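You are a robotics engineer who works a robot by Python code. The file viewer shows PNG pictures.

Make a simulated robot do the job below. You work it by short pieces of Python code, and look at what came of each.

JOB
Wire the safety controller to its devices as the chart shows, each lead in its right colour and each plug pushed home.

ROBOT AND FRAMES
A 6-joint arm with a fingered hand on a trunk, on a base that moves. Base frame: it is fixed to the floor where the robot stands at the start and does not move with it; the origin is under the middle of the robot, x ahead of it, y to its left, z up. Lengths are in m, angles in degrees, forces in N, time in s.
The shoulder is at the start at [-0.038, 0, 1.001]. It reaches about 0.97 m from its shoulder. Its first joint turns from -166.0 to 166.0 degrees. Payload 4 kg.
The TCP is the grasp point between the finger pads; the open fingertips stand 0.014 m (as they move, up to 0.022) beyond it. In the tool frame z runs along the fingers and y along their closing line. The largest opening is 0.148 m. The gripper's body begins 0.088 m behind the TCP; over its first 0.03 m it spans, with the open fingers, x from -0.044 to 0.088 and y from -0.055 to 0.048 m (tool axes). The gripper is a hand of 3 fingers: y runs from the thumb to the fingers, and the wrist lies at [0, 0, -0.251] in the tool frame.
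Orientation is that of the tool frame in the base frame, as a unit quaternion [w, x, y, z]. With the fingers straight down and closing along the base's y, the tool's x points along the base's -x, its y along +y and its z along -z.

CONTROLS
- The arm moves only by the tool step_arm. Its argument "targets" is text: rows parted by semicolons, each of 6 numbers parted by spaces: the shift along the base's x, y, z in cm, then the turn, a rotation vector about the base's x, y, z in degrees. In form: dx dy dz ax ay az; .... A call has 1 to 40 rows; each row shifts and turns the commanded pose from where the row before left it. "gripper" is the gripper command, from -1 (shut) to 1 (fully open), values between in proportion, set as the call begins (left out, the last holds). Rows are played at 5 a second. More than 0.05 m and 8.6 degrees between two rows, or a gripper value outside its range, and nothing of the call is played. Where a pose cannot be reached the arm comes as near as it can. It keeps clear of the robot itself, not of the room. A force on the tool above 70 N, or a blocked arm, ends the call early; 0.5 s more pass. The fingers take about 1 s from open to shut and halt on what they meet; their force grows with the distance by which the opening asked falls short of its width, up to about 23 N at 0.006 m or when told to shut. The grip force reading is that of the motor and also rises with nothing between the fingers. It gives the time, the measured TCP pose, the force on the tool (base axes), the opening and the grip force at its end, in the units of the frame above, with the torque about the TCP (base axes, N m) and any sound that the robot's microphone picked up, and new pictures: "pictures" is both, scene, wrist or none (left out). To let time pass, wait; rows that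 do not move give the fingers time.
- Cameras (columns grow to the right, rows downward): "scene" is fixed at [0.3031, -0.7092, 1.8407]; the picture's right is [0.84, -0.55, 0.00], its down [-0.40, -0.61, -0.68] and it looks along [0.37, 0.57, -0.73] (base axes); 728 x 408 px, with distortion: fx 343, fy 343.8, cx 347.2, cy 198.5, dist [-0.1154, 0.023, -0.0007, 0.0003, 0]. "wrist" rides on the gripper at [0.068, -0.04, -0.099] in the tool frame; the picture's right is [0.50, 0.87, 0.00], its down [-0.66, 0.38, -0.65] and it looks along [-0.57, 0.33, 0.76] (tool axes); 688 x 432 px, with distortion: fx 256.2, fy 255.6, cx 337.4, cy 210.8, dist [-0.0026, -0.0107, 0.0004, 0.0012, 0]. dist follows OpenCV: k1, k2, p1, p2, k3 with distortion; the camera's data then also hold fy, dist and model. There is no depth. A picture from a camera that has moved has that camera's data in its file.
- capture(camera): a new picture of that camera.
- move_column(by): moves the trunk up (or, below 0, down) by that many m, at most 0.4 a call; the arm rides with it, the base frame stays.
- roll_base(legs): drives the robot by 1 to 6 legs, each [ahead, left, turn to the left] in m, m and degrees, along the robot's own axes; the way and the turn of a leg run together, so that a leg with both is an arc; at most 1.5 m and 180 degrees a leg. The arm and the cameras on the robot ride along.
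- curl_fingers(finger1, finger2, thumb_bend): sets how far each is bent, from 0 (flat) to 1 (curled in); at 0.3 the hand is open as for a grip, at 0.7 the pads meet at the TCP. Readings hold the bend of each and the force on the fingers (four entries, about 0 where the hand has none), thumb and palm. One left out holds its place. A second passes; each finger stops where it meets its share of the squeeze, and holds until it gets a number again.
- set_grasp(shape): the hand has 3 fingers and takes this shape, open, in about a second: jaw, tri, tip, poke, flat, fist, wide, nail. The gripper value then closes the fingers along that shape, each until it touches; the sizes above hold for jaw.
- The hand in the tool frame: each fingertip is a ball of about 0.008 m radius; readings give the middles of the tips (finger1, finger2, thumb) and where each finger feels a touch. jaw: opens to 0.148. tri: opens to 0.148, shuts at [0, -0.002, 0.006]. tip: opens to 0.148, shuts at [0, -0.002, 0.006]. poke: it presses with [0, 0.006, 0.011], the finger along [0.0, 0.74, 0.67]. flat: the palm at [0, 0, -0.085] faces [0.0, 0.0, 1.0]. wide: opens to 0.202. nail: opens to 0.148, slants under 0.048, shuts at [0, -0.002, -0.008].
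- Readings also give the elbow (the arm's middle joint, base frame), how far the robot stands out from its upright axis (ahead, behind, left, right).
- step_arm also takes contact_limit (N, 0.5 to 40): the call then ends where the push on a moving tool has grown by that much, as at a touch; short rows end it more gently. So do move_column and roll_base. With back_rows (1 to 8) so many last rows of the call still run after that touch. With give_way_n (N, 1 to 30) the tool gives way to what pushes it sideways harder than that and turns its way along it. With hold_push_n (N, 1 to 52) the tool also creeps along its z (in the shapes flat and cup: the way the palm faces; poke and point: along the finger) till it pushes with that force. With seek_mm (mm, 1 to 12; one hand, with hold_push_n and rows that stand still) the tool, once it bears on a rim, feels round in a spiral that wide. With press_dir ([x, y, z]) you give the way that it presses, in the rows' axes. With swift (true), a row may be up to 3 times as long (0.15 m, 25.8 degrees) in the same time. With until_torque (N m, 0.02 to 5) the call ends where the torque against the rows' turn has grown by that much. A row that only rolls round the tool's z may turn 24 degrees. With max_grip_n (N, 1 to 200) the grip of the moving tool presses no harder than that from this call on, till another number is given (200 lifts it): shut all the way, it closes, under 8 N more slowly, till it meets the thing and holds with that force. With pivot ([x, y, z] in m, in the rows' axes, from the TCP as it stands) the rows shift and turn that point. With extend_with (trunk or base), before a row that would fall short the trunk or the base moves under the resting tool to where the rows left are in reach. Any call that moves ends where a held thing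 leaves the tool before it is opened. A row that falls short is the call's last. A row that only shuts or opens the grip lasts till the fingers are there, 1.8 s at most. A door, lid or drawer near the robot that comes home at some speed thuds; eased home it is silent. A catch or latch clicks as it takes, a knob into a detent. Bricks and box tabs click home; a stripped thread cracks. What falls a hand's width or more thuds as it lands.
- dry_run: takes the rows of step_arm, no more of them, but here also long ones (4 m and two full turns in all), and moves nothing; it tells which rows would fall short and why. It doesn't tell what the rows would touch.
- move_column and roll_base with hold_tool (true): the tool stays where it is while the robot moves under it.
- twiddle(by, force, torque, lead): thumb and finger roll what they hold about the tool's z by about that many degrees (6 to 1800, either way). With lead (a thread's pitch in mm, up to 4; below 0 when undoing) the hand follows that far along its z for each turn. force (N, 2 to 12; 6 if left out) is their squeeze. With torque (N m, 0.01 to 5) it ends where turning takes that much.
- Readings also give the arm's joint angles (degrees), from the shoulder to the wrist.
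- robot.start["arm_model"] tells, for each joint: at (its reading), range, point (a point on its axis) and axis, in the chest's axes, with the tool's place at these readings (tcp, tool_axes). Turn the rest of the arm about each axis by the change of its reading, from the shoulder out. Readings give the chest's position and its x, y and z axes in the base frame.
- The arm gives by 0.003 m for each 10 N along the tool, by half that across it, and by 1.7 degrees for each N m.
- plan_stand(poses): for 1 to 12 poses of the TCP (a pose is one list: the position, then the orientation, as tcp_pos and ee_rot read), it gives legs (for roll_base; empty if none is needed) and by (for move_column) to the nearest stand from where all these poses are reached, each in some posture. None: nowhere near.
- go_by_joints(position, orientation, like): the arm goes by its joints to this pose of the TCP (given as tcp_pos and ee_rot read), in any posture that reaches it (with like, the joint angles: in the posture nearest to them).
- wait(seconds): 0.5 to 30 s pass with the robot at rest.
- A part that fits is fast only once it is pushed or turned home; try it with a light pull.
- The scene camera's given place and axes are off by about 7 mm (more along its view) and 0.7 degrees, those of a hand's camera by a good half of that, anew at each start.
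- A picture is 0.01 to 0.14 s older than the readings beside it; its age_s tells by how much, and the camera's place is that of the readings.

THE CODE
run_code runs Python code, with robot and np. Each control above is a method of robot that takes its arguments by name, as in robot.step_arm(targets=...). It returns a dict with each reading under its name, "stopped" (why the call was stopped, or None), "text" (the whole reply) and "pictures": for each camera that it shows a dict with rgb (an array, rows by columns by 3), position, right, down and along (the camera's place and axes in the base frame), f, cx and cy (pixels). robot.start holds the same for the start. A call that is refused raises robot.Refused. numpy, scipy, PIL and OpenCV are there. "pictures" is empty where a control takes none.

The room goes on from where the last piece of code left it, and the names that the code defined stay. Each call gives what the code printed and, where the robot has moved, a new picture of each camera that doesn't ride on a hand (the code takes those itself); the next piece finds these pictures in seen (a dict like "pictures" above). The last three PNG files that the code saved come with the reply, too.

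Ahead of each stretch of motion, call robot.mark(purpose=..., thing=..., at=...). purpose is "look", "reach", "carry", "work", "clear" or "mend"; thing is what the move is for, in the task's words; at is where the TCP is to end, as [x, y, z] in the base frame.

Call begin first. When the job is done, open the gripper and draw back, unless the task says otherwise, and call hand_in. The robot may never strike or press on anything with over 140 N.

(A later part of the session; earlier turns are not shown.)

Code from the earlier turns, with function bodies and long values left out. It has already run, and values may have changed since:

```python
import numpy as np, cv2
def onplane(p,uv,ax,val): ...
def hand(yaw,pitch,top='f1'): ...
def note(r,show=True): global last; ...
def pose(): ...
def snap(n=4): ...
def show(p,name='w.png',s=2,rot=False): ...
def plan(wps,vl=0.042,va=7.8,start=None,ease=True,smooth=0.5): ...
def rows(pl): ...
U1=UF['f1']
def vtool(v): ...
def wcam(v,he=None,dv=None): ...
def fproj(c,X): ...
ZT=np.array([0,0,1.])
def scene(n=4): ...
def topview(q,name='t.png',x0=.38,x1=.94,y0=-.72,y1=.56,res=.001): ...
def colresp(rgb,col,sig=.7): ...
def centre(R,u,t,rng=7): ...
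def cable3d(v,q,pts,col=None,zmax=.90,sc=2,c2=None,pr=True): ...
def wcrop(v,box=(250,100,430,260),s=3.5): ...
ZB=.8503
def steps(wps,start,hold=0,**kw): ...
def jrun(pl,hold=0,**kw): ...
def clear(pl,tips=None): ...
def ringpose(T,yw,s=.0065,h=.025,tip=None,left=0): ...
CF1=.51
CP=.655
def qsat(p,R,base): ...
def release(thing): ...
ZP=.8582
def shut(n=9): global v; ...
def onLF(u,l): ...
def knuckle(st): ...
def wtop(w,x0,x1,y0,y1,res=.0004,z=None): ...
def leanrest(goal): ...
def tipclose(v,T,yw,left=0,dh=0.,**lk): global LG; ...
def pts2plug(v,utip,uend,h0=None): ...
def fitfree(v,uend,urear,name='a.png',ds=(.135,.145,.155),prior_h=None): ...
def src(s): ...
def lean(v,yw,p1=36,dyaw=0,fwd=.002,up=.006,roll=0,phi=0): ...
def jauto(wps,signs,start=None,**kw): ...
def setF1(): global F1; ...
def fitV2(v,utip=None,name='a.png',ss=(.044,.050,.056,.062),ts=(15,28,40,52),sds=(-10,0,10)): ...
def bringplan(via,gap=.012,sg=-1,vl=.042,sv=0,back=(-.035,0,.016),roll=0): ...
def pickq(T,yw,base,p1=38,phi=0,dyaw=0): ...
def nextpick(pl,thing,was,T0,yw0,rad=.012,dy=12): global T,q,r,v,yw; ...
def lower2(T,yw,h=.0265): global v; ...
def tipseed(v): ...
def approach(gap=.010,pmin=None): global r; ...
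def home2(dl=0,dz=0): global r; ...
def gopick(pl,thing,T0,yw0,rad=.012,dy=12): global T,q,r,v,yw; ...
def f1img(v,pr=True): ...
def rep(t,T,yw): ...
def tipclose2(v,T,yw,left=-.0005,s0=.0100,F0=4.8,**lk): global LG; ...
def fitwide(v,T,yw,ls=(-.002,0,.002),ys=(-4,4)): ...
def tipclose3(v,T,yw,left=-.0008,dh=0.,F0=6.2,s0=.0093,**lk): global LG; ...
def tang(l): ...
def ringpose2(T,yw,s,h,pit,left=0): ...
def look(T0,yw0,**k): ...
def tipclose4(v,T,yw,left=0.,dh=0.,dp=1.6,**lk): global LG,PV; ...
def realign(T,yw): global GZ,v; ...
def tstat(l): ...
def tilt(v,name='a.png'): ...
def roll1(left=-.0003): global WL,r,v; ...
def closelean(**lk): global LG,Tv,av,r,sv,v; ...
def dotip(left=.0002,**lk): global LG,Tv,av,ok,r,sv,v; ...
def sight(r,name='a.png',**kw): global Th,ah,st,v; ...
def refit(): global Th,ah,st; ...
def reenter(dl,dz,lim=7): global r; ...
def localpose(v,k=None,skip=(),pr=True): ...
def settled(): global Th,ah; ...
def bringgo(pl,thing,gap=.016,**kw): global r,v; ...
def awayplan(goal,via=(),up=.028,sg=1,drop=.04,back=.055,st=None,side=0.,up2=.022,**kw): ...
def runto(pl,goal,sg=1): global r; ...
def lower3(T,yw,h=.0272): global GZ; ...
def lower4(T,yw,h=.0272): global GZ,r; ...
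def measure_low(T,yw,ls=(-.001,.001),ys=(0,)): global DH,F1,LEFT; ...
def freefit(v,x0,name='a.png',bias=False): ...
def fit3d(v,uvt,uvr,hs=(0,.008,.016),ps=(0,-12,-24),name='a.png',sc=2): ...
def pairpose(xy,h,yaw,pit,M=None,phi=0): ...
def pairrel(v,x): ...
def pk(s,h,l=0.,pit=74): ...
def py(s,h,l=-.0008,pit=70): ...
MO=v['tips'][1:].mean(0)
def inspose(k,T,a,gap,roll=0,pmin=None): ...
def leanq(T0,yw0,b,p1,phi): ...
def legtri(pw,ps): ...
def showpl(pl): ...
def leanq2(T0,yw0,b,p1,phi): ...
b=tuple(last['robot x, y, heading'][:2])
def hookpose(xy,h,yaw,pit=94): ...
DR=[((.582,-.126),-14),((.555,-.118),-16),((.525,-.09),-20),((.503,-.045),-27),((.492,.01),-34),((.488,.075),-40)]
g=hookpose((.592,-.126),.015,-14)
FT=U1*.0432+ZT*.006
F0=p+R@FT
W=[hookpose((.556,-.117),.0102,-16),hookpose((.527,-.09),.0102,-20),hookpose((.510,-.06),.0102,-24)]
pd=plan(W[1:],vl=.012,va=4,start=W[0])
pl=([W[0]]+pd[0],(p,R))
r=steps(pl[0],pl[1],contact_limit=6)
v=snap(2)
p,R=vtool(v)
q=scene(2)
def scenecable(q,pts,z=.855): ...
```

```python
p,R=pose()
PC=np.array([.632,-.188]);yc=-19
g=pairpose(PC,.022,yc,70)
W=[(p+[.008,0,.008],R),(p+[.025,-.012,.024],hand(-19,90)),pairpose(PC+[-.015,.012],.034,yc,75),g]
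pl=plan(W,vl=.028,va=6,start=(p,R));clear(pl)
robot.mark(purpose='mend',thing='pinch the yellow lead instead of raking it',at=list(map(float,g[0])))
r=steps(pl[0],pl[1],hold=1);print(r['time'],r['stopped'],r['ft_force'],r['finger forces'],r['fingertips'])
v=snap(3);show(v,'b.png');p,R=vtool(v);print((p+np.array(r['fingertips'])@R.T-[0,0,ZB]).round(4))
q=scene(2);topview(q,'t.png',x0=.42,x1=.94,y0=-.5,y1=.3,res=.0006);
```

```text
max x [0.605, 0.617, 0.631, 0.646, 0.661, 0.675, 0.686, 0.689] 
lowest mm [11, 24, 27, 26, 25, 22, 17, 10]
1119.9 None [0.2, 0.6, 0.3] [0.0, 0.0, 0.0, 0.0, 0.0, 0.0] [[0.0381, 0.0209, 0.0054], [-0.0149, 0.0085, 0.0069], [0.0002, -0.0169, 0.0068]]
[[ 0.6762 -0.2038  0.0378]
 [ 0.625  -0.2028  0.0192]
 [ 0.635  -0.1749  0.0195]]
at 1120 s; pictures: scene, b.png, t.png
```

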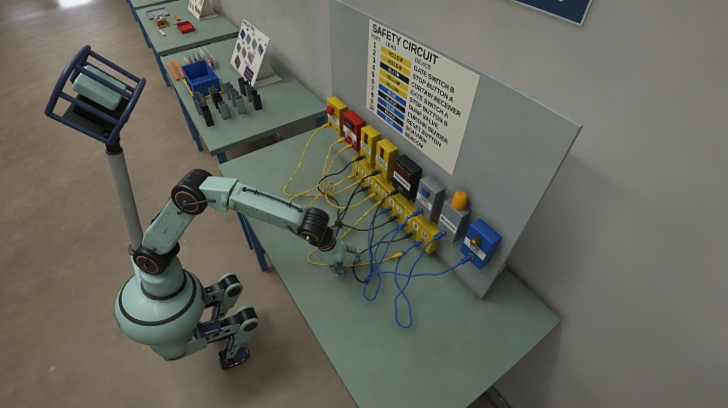

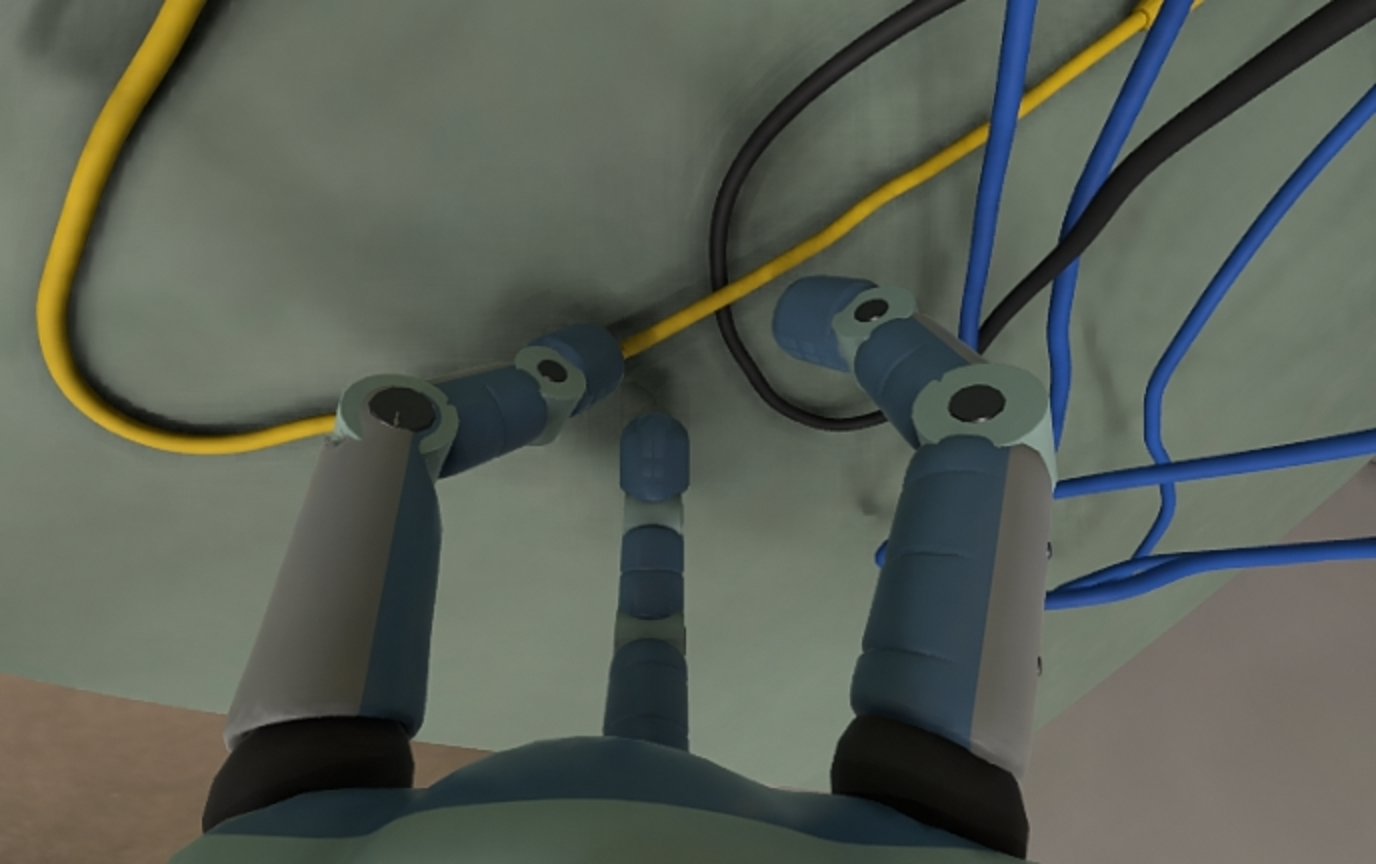

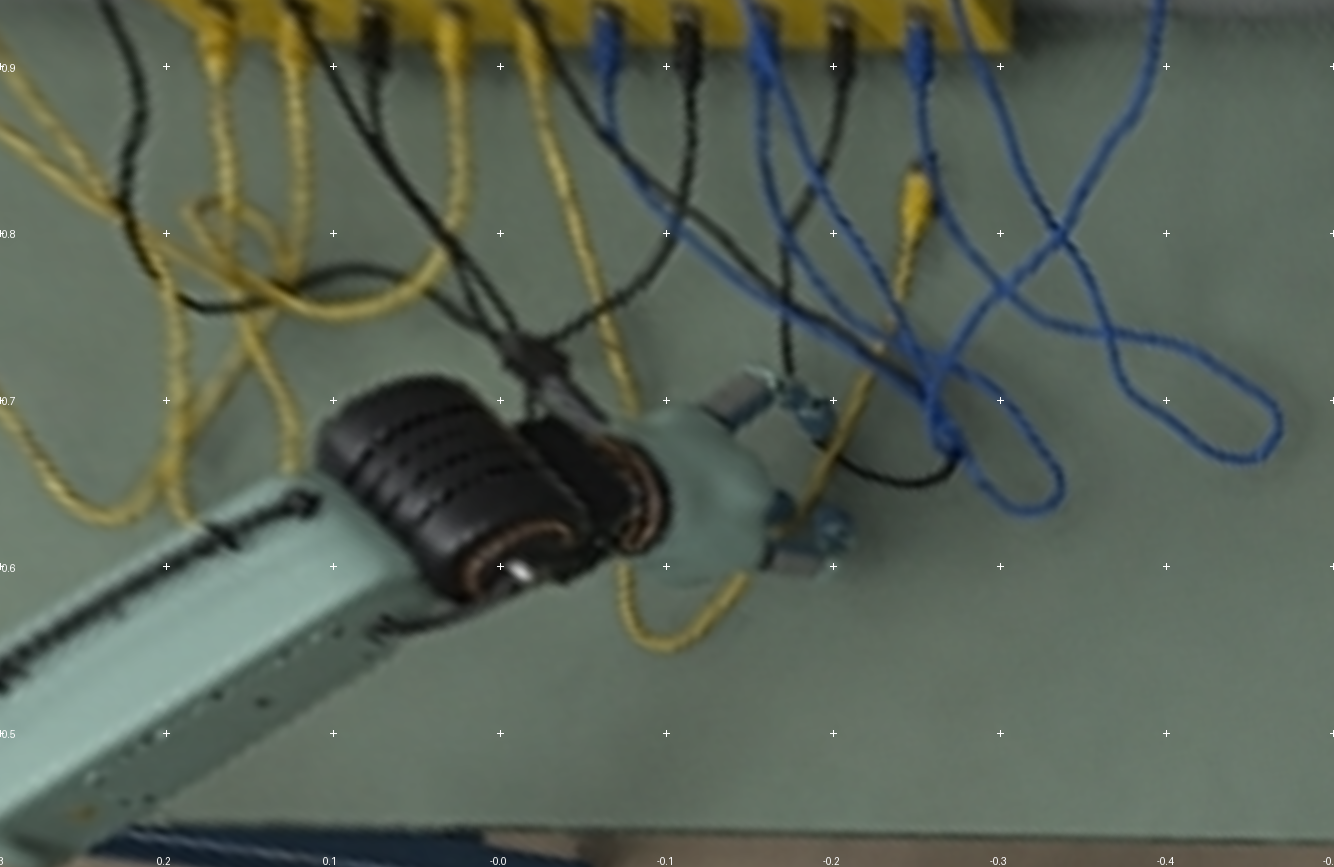

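```python
Y=cable3d(v,q,[(640,341),(680,320),(745,285),(800,256),(850,220),(900,187)],col='yellow',zmax=.875)
c=wcam(v)
for z in(.854,.857,.860): print(z,[onplane(c,np.array(u)/2-.25,2,z)[:2].round(4).tolist() for u in((330,424),(630,346),(680,320),(720,298))])
print(pose()[0]+pose()[1]@MO-[0,0,ZB])
```

```text
[ 0.6439 -0.1866  0.8565] span mm 7 dia 4.4
[ 0.6556 -0.1924  0.8565] span mm 8 dia 4.9
[ 0.6748 -0.2018  0.8565] span mm 10 dia 4.7
[ 0.6913 -0.2097  0.8555] span mm 10 dia 4.4
[ 0.708 -0.216  0.855] span mm 8 dia 4.6
[ 0.7171 -0.2098  0.872 ] span mm 6 dia 3.9
0.854 [[0.5779, -0.131], [0.6406, -0.1862], [0.6554, -0.1938], [0.6675, -0.1996]]
0.857 [[0.5798, -0.1309], [0.6412, -0.1849], [0.6556, -0.1923], [0.6675, -0.198]]
0.86 [[0.5818, -0.1308], [0.6418, -0.1836], [0.6559, -0.1909], [0.6675, -0.1965]]
[ 0.63069852 -0.18965988  0.01939465]
at 1120 s; pictures: none, as the robot has not moved
```

```python
PC=np.array([.635,-.1816]);yc=-26
p1_,R1_=vtool(v);p2_,R2_=pose();p,R=(p1_+p2_)/2,R1_
g=pairpose(PC,.0093,yc,72);gm=pairpose(PC,.0155,yc,72)
robot.mark(purpose='reach',thing='yellow lead',at=list(map(float,g[0])))
pd=plan([gm],vl=.006,va=4,start=(p,R),ease=False)
r=steps(pd[0]+[pairpose(PC,.0112,yc,72),g],(p,R),hold=1);print(r['stopped'],r['ft_force'],(pose()[0]+np.array(r['fingertips'])@pose()[1].T-[0,0,ZB]).round(4))
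r=note(robot.curl_fingers(finger2=.715,thumb_bend=.715),False);print(r['time'],r['ft_force'],r['finger forces'],r['fingertips'],r.get('touch'))
v=snap(2);show(v,'b.png');wcrop(v,(280,130,400,240),7).save('a.png');print((pose()[0]+np.array(r['fingertips'])@pose()[1].T-[0,0,ZB]).round(4))
```

```text
None [-0.6, -0.9, 1.7] [[ 0.6782 -0.2007  0.0259]
 [ 0.6281 -0.1936  0.0094]
 [ 0.6405 -0.1669  0.0085]]
1122.6 [-0.4, -0.1, 1.7] [0.0, 0.0, 0.1, 0.0, 1.3, 0.0] [[0.0381, 0.0209, 0.0054], [-0.0078, 0.0053, 0.0067], [-0.0004, -0.0093, 0.0059]] [None, None, [-0.005, -0.0096, 0.0161]]
[[ 0.6782 -0.2006  0.0254]
 [ 0.6338 -0.1894  0.0095]
 [ 0.64   -0.1743  0.0099]]
at 1123 s; pictures: scene, b.png, a.png
```

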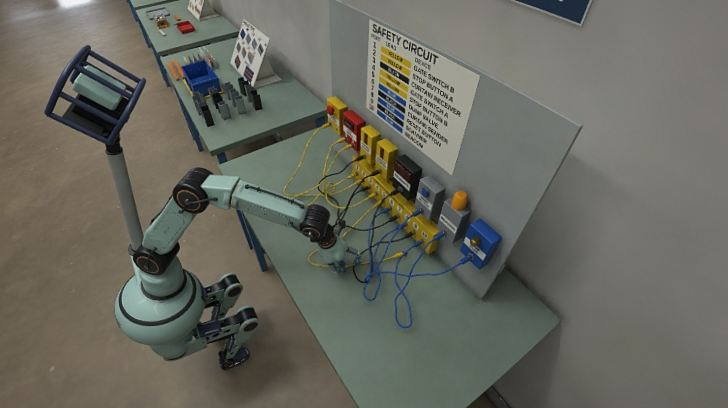

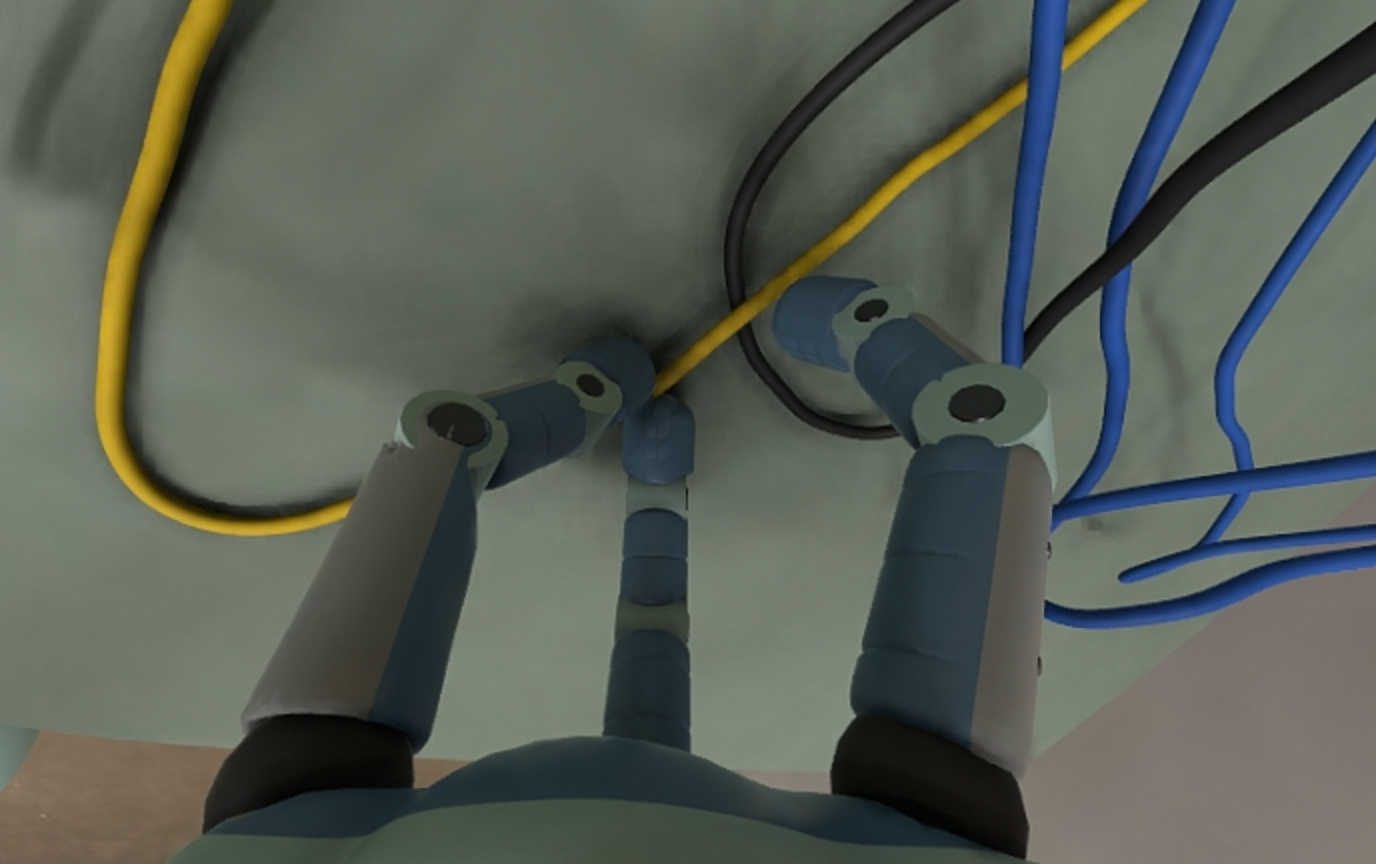

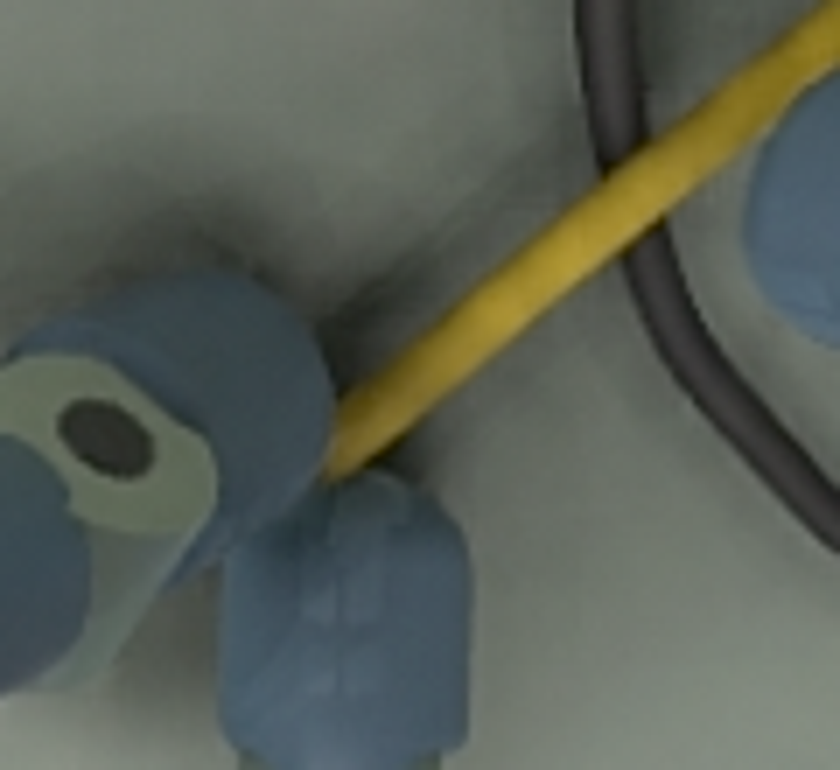

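```python
p,R=pose();MC=np.array(r['fingertips'])[1:].mean(0);X0=p+R@MC;h0=X0[2]-ZB;print(X0,h0)
def vp(xy,yaw): return pairpose(xy,h0,yaw,72,M=MC)
W=[vp((.605,-.162),-31),vp((.572,-.13),-39),vp((.548,-.09),-47)]
robot.mark(purpose='work',thing='draw the yellow lead out to free its plug',at=list(map(float,W[-1][0])))
pl=plan(W,vl=.014,va=4,start=(p,R))
r=steps(pl[0],pl[1],hold_push_n=2.5,press_dir=[0,0,-1]);print(r['time'],r['stopped'],r['ft_force'],r['finger forces'],r['fingertips'],[l for l in r['text'].split('\n')[-3:]])
v=snap(2);show(v,'b.png');print((pose()[0]+np.array(r['fingertips'])@pose()[1].T-[0,0,ZB]).round(4))
q=scene(2);topview(q,'t.png',x0=.42,x1=.94,y0=-.5,y1=.3,res=.0006);
```

```text
[ 0.63692044 -0.18184679  0.8600016 ] 0.009701603748580978
1125.4 None [0.1, 0.0, 2.1] [0.0, 0.0, 0.0, 0.1, 1.7, 0.1] [[0.0381, 0.0209, 0.0054], [-0.0075, 0.009, 0.0071], [0.0005, -0.0044, 0.0064]] ['stands out: [0.495, 0.313, 0.357, 0.347]', 'chest position: [0.0852, 0.2037, 0.8922]', 'chest axes: [[0.971, 0.0008, -0.239], [-0.0008, 1.0, 0.0], [0.239, 0.0002, 0.971]]']
[[ 0.579  -0.123   0.0252]
 [ 0.5408 -0.1003  0.0095]
 [ 0.5522 -0.0897  0.0102]]
at 1125 s; pictures: scene, b.png, t.png
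```

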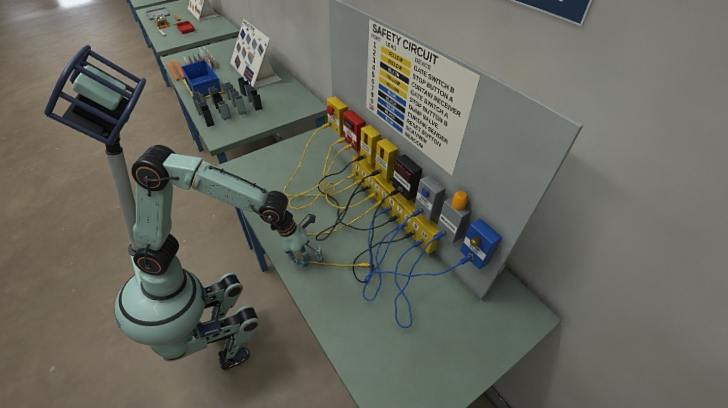

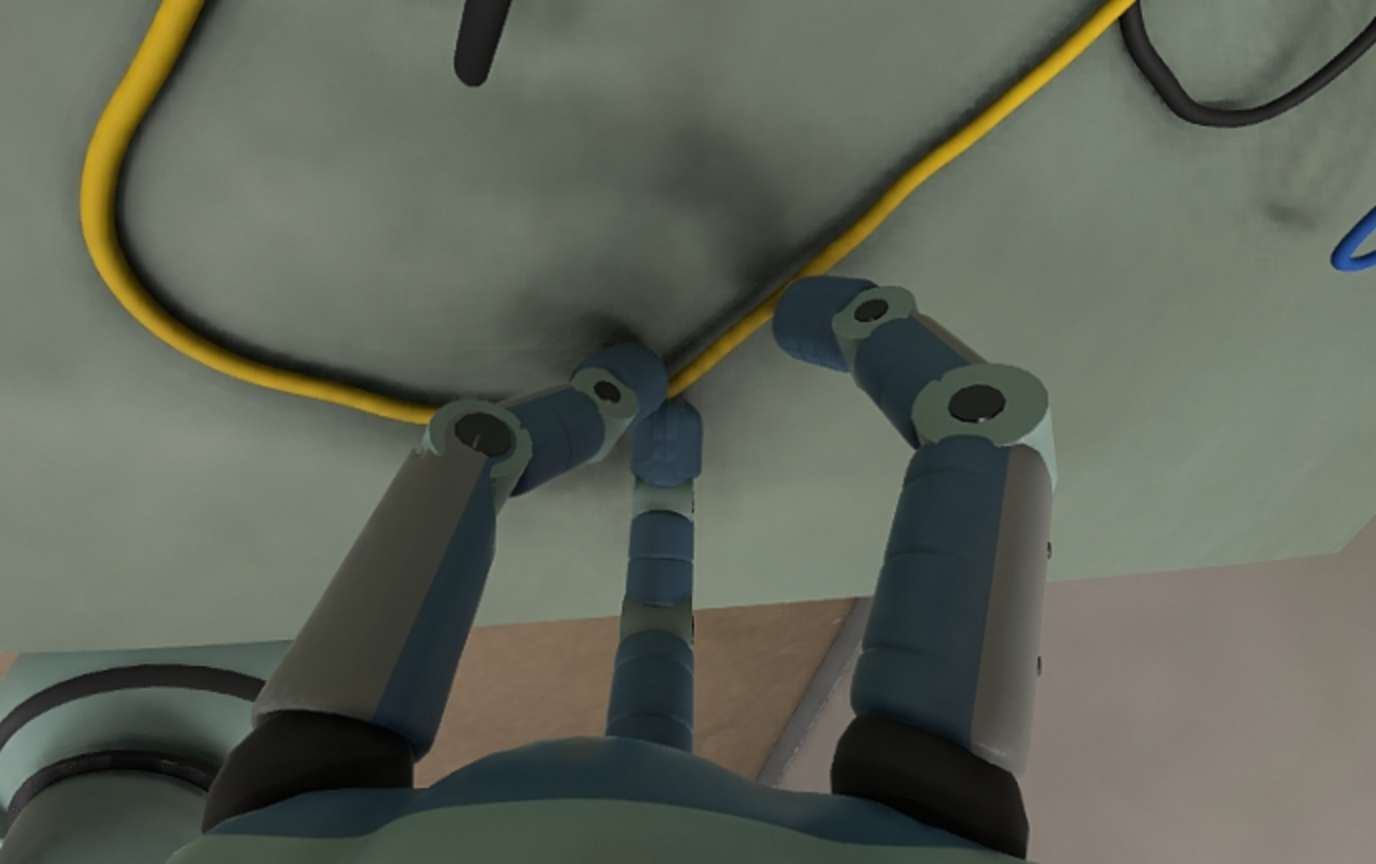

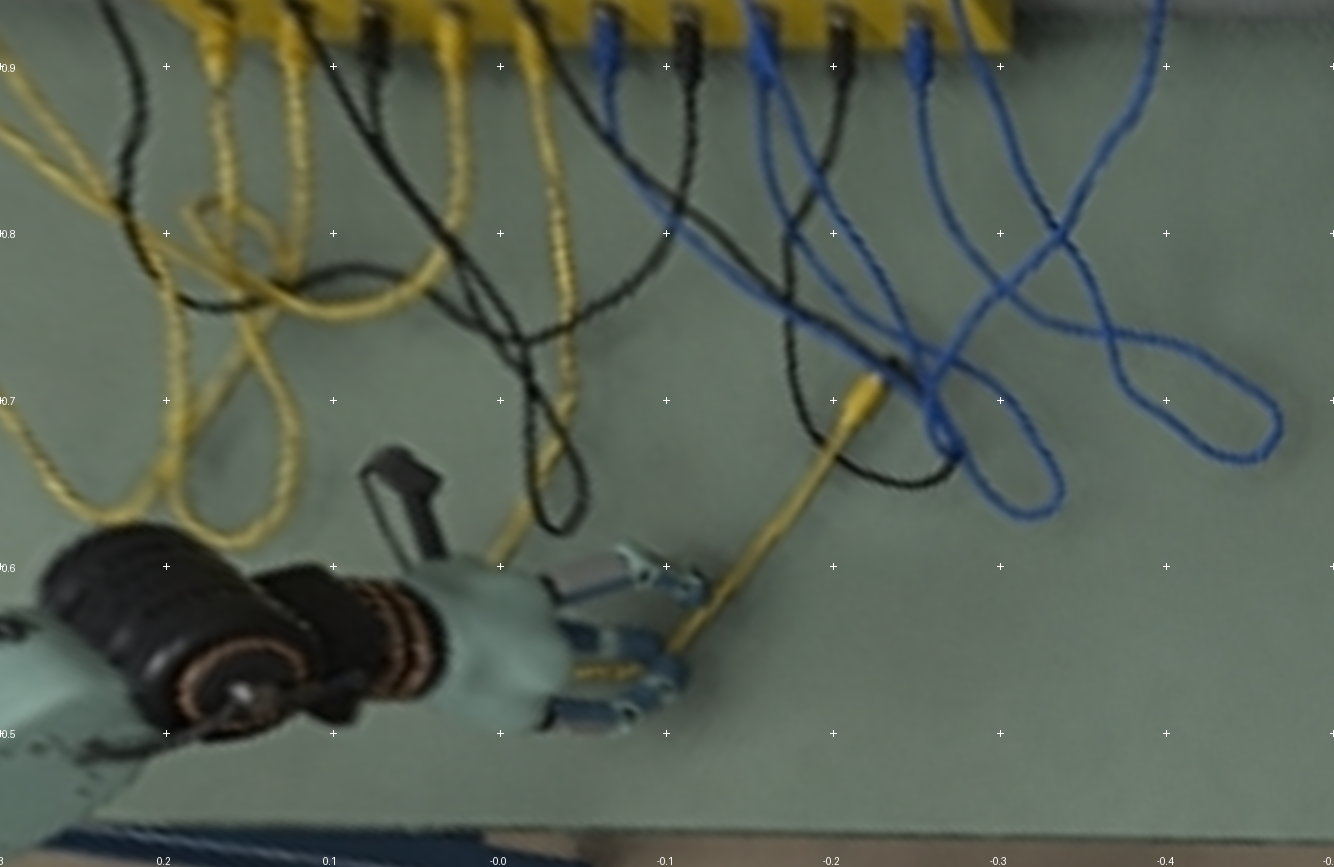

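```python
p,R=pose();MC=np.array(r['fingertips'])[1:].mean(0);X0=p+R@MC;h0=X0[2]-ZB;print(X0,h0)
def vp(xy,yaw,pit=72): return pairpose(xy,h0,yaw,pit,M=MC)
W=[vp((.497,-.055),-47,75),vp((.474,-.005),-50,77),vp((.470,.05),-55,77),vp((.470,.095),-60,77)]
pl=plan(W,vl=.018,va=4,start=(p,R))
print(robot.dry_run(targets='; '.join(rows(pl)))['text'],qsat(*W[1],b),qsat(*W[-1],b))
for T_,y_ in(((.578,-.092),-60),((.57,-.095),-66),((.585,-.09),-54)):
    for phi in(0,-10): print('  ',T_,y_,phi,leanq2(np.r_[T_,ZP],y_,b,39,phi))
```

```text
[ 0.54646938 -0.09499142  0.86010669] 0.009806687567135541
every row is in reach
fingertips at the last pose, as now bent (base frame): [[0.497, 0.059, 0.871], [0.464, 0.091, 0.859], [0.477, 0.099, 0.859]] [[32, -10, 119, 4, 47, 77]] [[12, -16, 124, -9, 50, 114]]
   (0.578, -0.092) -60 0 [33, 6, 97, 5, 59, 86] -> [16, -7, 128, -79, 31, 172] err 0.018
   (0.578, -0.092) -60 -10 [33, 6, 97, 5, 59, 86] -> [12, -4, 126, -76, 40, 164] err 0.000
   (0.57, -0.095) -66 0 [33, 6, 97, 4, 59, 93] -> [14, -5, 126, -73, 37, 172] err 0.023
   (0.57, -0.095) -66 -10 [33, 6, 97, 4, 59, 93] -> [11, -2, 123, -72, 45, 165] err 0.000
   (0.585, -0.09) -54 0 [33, 6, 97, 6, 59, 80] -> [19, -8, 130, -84, 24, 172] err 0.018
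   (0.585, -0.09) -54 -10 [33, 6, 97, 6, 59, 80] -> [14, -6, 128, -81, 33, 164] err 0.000
at 1125 s; pictures: scene
```

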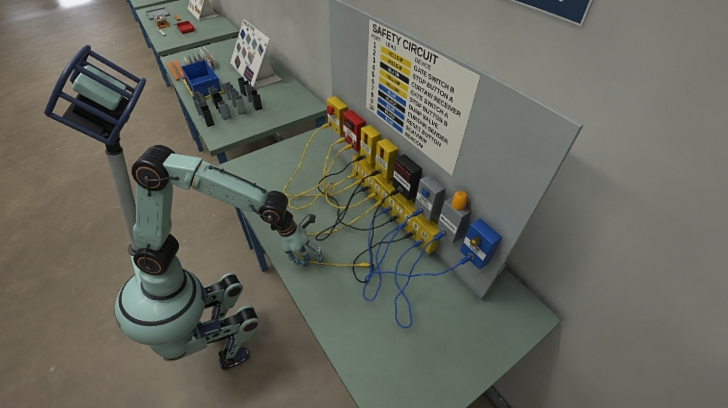

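```python
robot.mark(purpose='work',thing='draw the yellow lead out to free its plug',at=list(map(float,W[-1][0])))
r=steps(pl[0],pl[1],hold_push_n=2.5,press_dir=[0,0,-1]);print(r['time'],r['stopped'],r['ft_force'],r['finger forces'],r['fingertips'],[l for l in r['text'].split('\n') if l.startswith(('heard','out of'))])
v=snap(2);show(v,'b.png');print((pose()[0]+np.array(r['fingertips'])@pose()[1].T-[0,0,ZB]).round(4))
q=scene(2);topview(q,'t.png',x0=.40,x1=.94,y0=-.45,y1=.35,res=.0006);
```

```text
1128.6 None [0.8, -1.7, 3.6] [0.1, 0.1, 0.0, 0.0, 3.2, 0.1] [[0.0381, 0.0209, 0.0054], [-0.0075, 0.009, 0.0071], [0.0005, -0.0044, 0.0064]] []
[[0.497  0.0598 0.0215]
 [0.464  0.0914 0.0097]
 [0.4775 0.0992 0.0104]]
at 1130 s; pictures: scene, b.png, t.png
```

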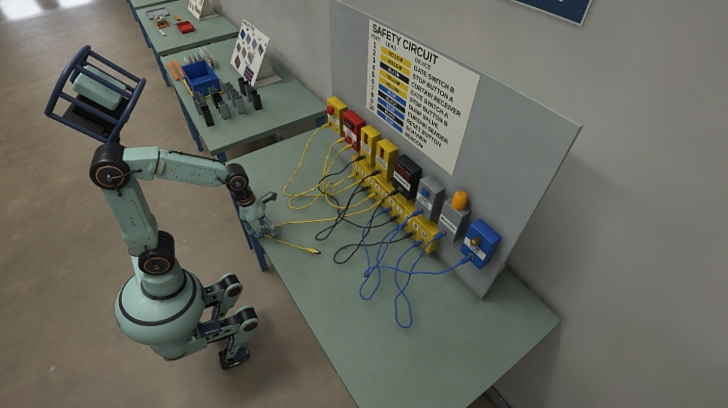

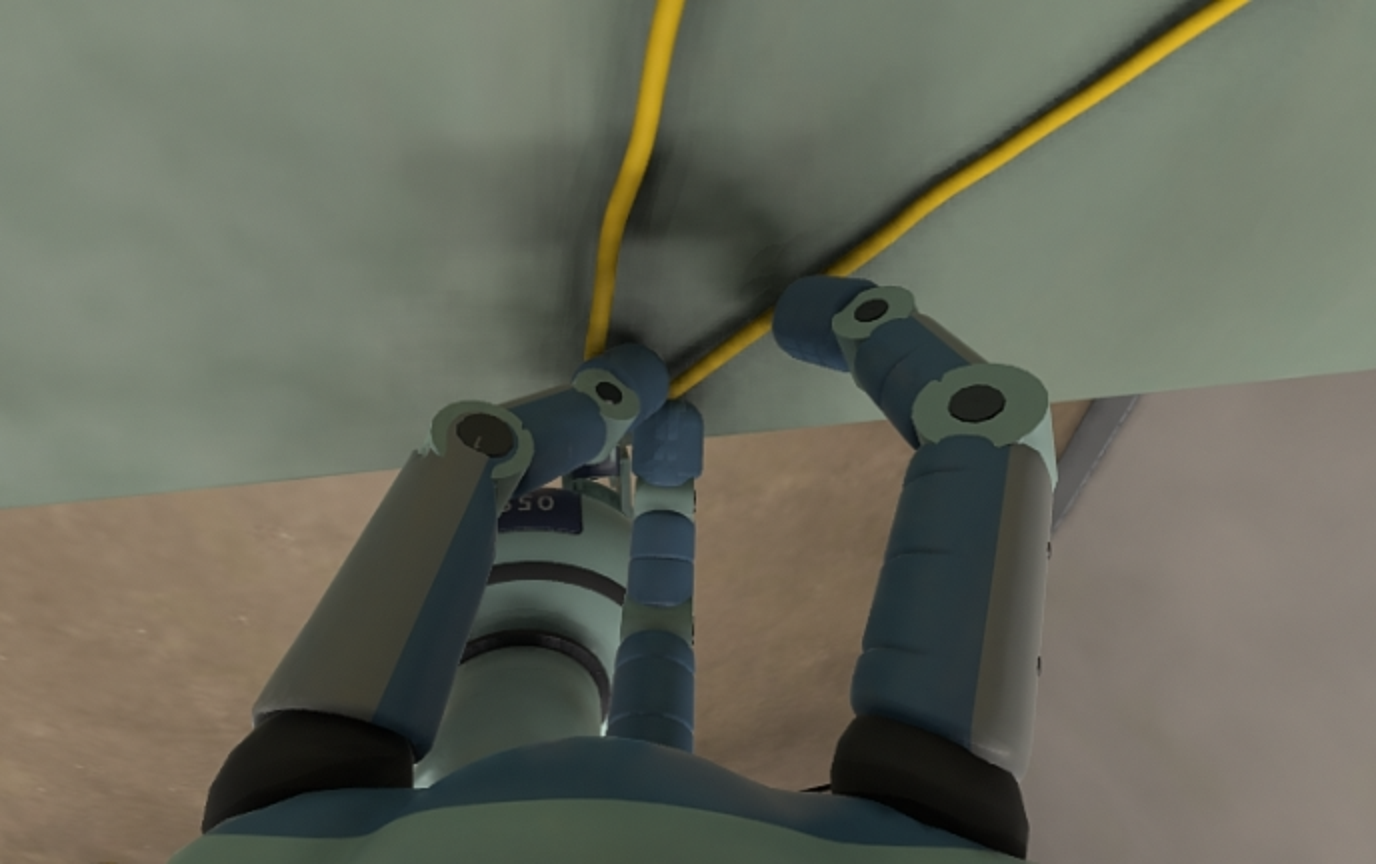

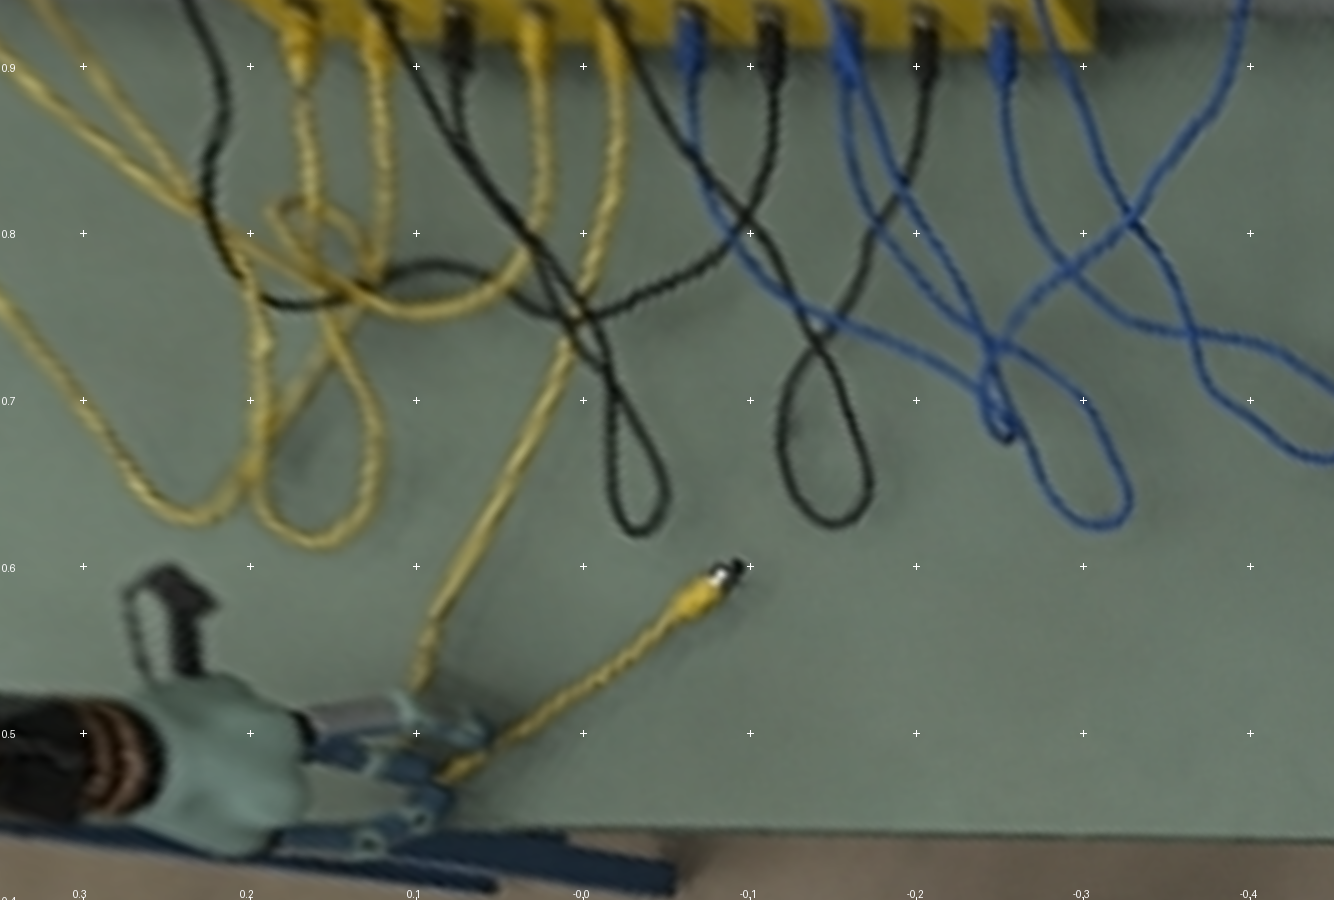

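```python
robot.mark(purpose='clear',thing='yellow lead',at=list(map(float,pose()[0]+[0,0,.03])))
r=note(robot.curl_fingers(finger1=CF1,finger2=CP,thumb_bend=CP),False);print(r['ft_force'],r['finger forces'],r['fingertips'])
v=snap(2);show(v,'b.png');q=scene(2);topview(q,'t.png',x0=.40,x1=.94,y0=-.45,y1=.35,res=.0006);
```

```text
[2.0, 1.3, 5.6] [0.0, 0.1, 0.0, 0.0, 6.4, 0.0] [[0.0381, 0.0209, 0.0054], [-0.0137, 0.0111, 0.0062], [-0.0006, -0.0101, 0.0083]]
at 1132 s; pictures: scene, b.png, t.png
```

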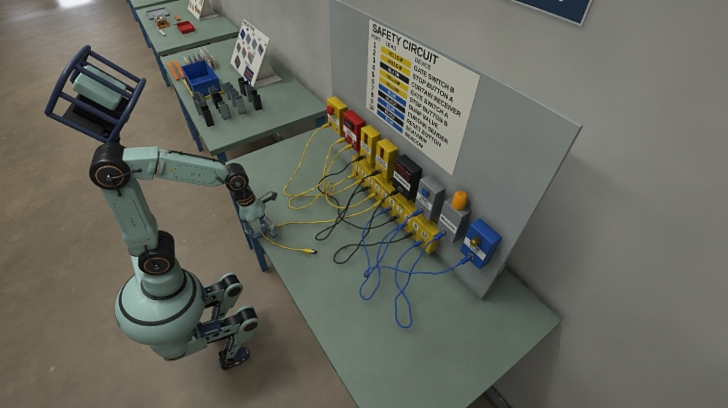

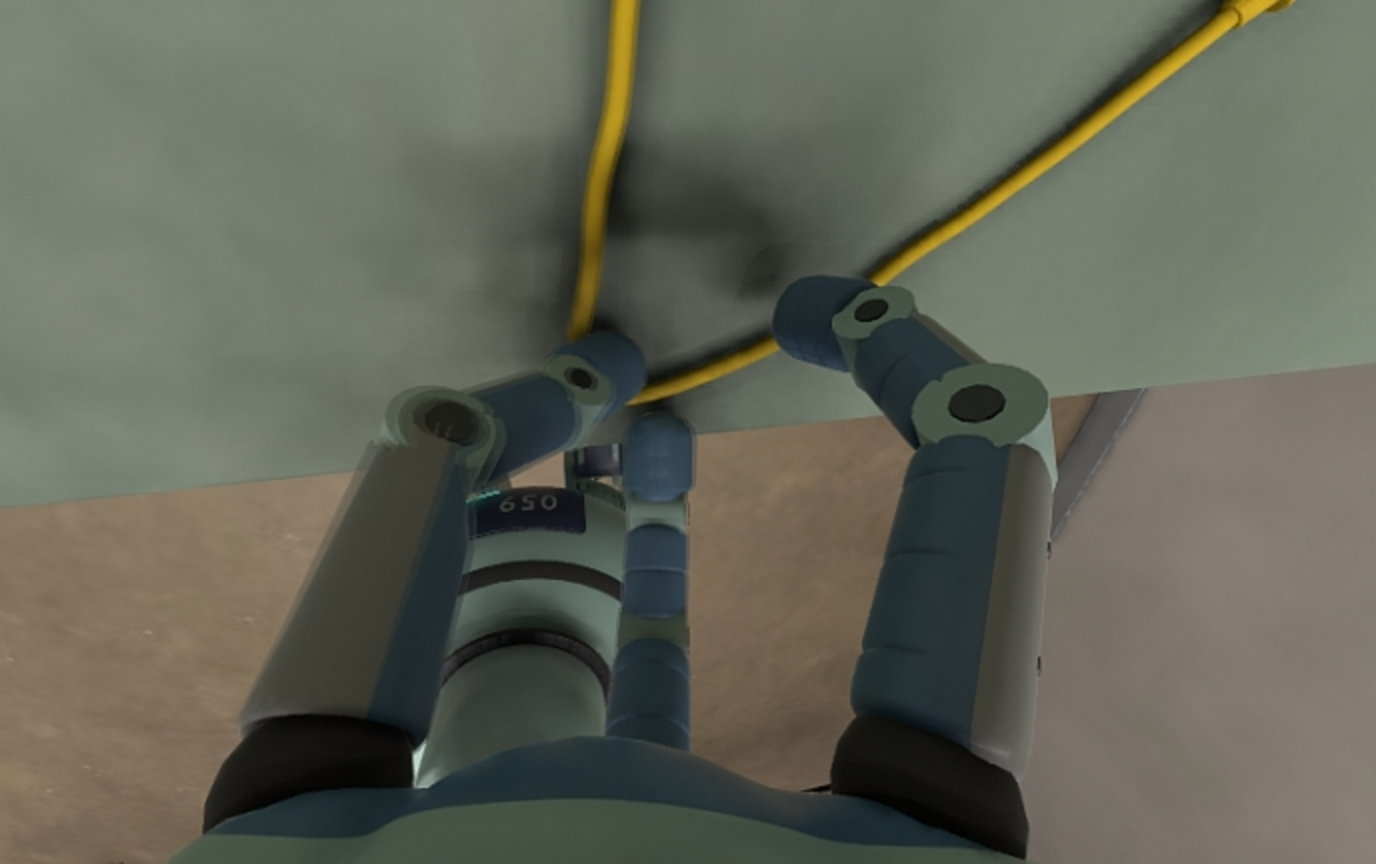

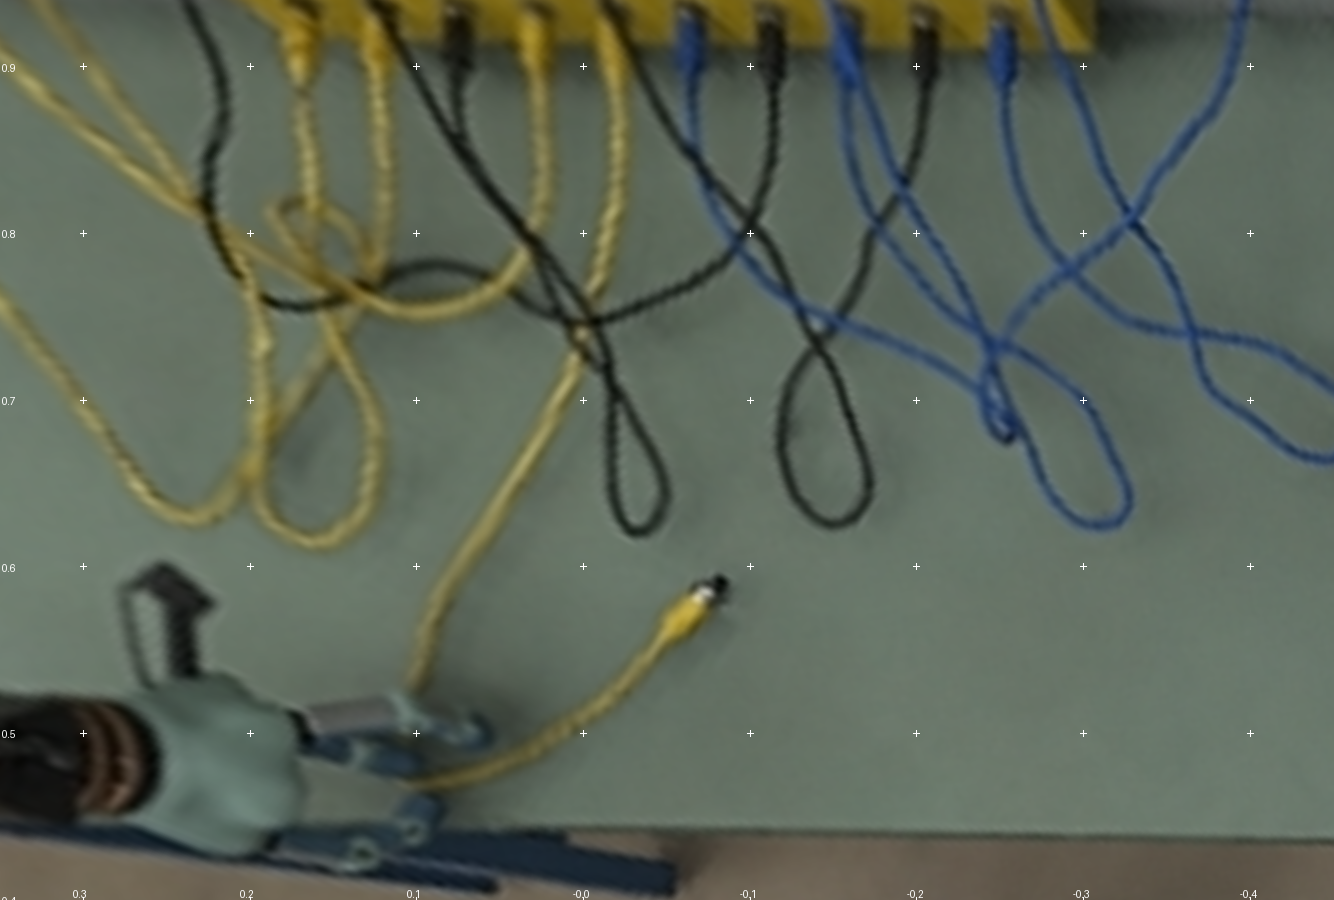

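```python
p,R=pose();T0=np.array([.590,-.087,ZP]);yw0=-47
goal=ringpose(T0,yw0,s=.009,h=.047)
pl=plan([(p+[0,0,.028],R),(goal[0]+[-.012,.02,.012],goal[1]),goal],vl=.03,va=5,start=(p,R));clear(pl)
robot.mark(purpose='reach',thing='yellow lead for stop button B',at=list(map(float,goal[0])))
r=jrun(pl,hold=1);setF1();v=snap(3);show(v,'b.png')
q=scene(2);topview(q,'t.png',x0=.40,x1=.94,y0=-.45,y1=.35,res=.0006);
```

```text
max x [0.574, 0.582, 0.594, 0.608, 0.621, 0.635, 0.648, 0.654] 
lowest mm [14, 27, 32, 35, 38, 39, 36, 30]
moved | t 1134.7 None err mm 3.0 deg 0.4 q [34.3, 4.8, 0.0, 94.4, 7.2, 62.7, 71.0] F [0.2, -0.2, 0.5] ff [0.1, 0.1, 0.0, 0.1, 0.0, 0.0] []
at 1135 s; pictures: scene, b.png, t.png
```

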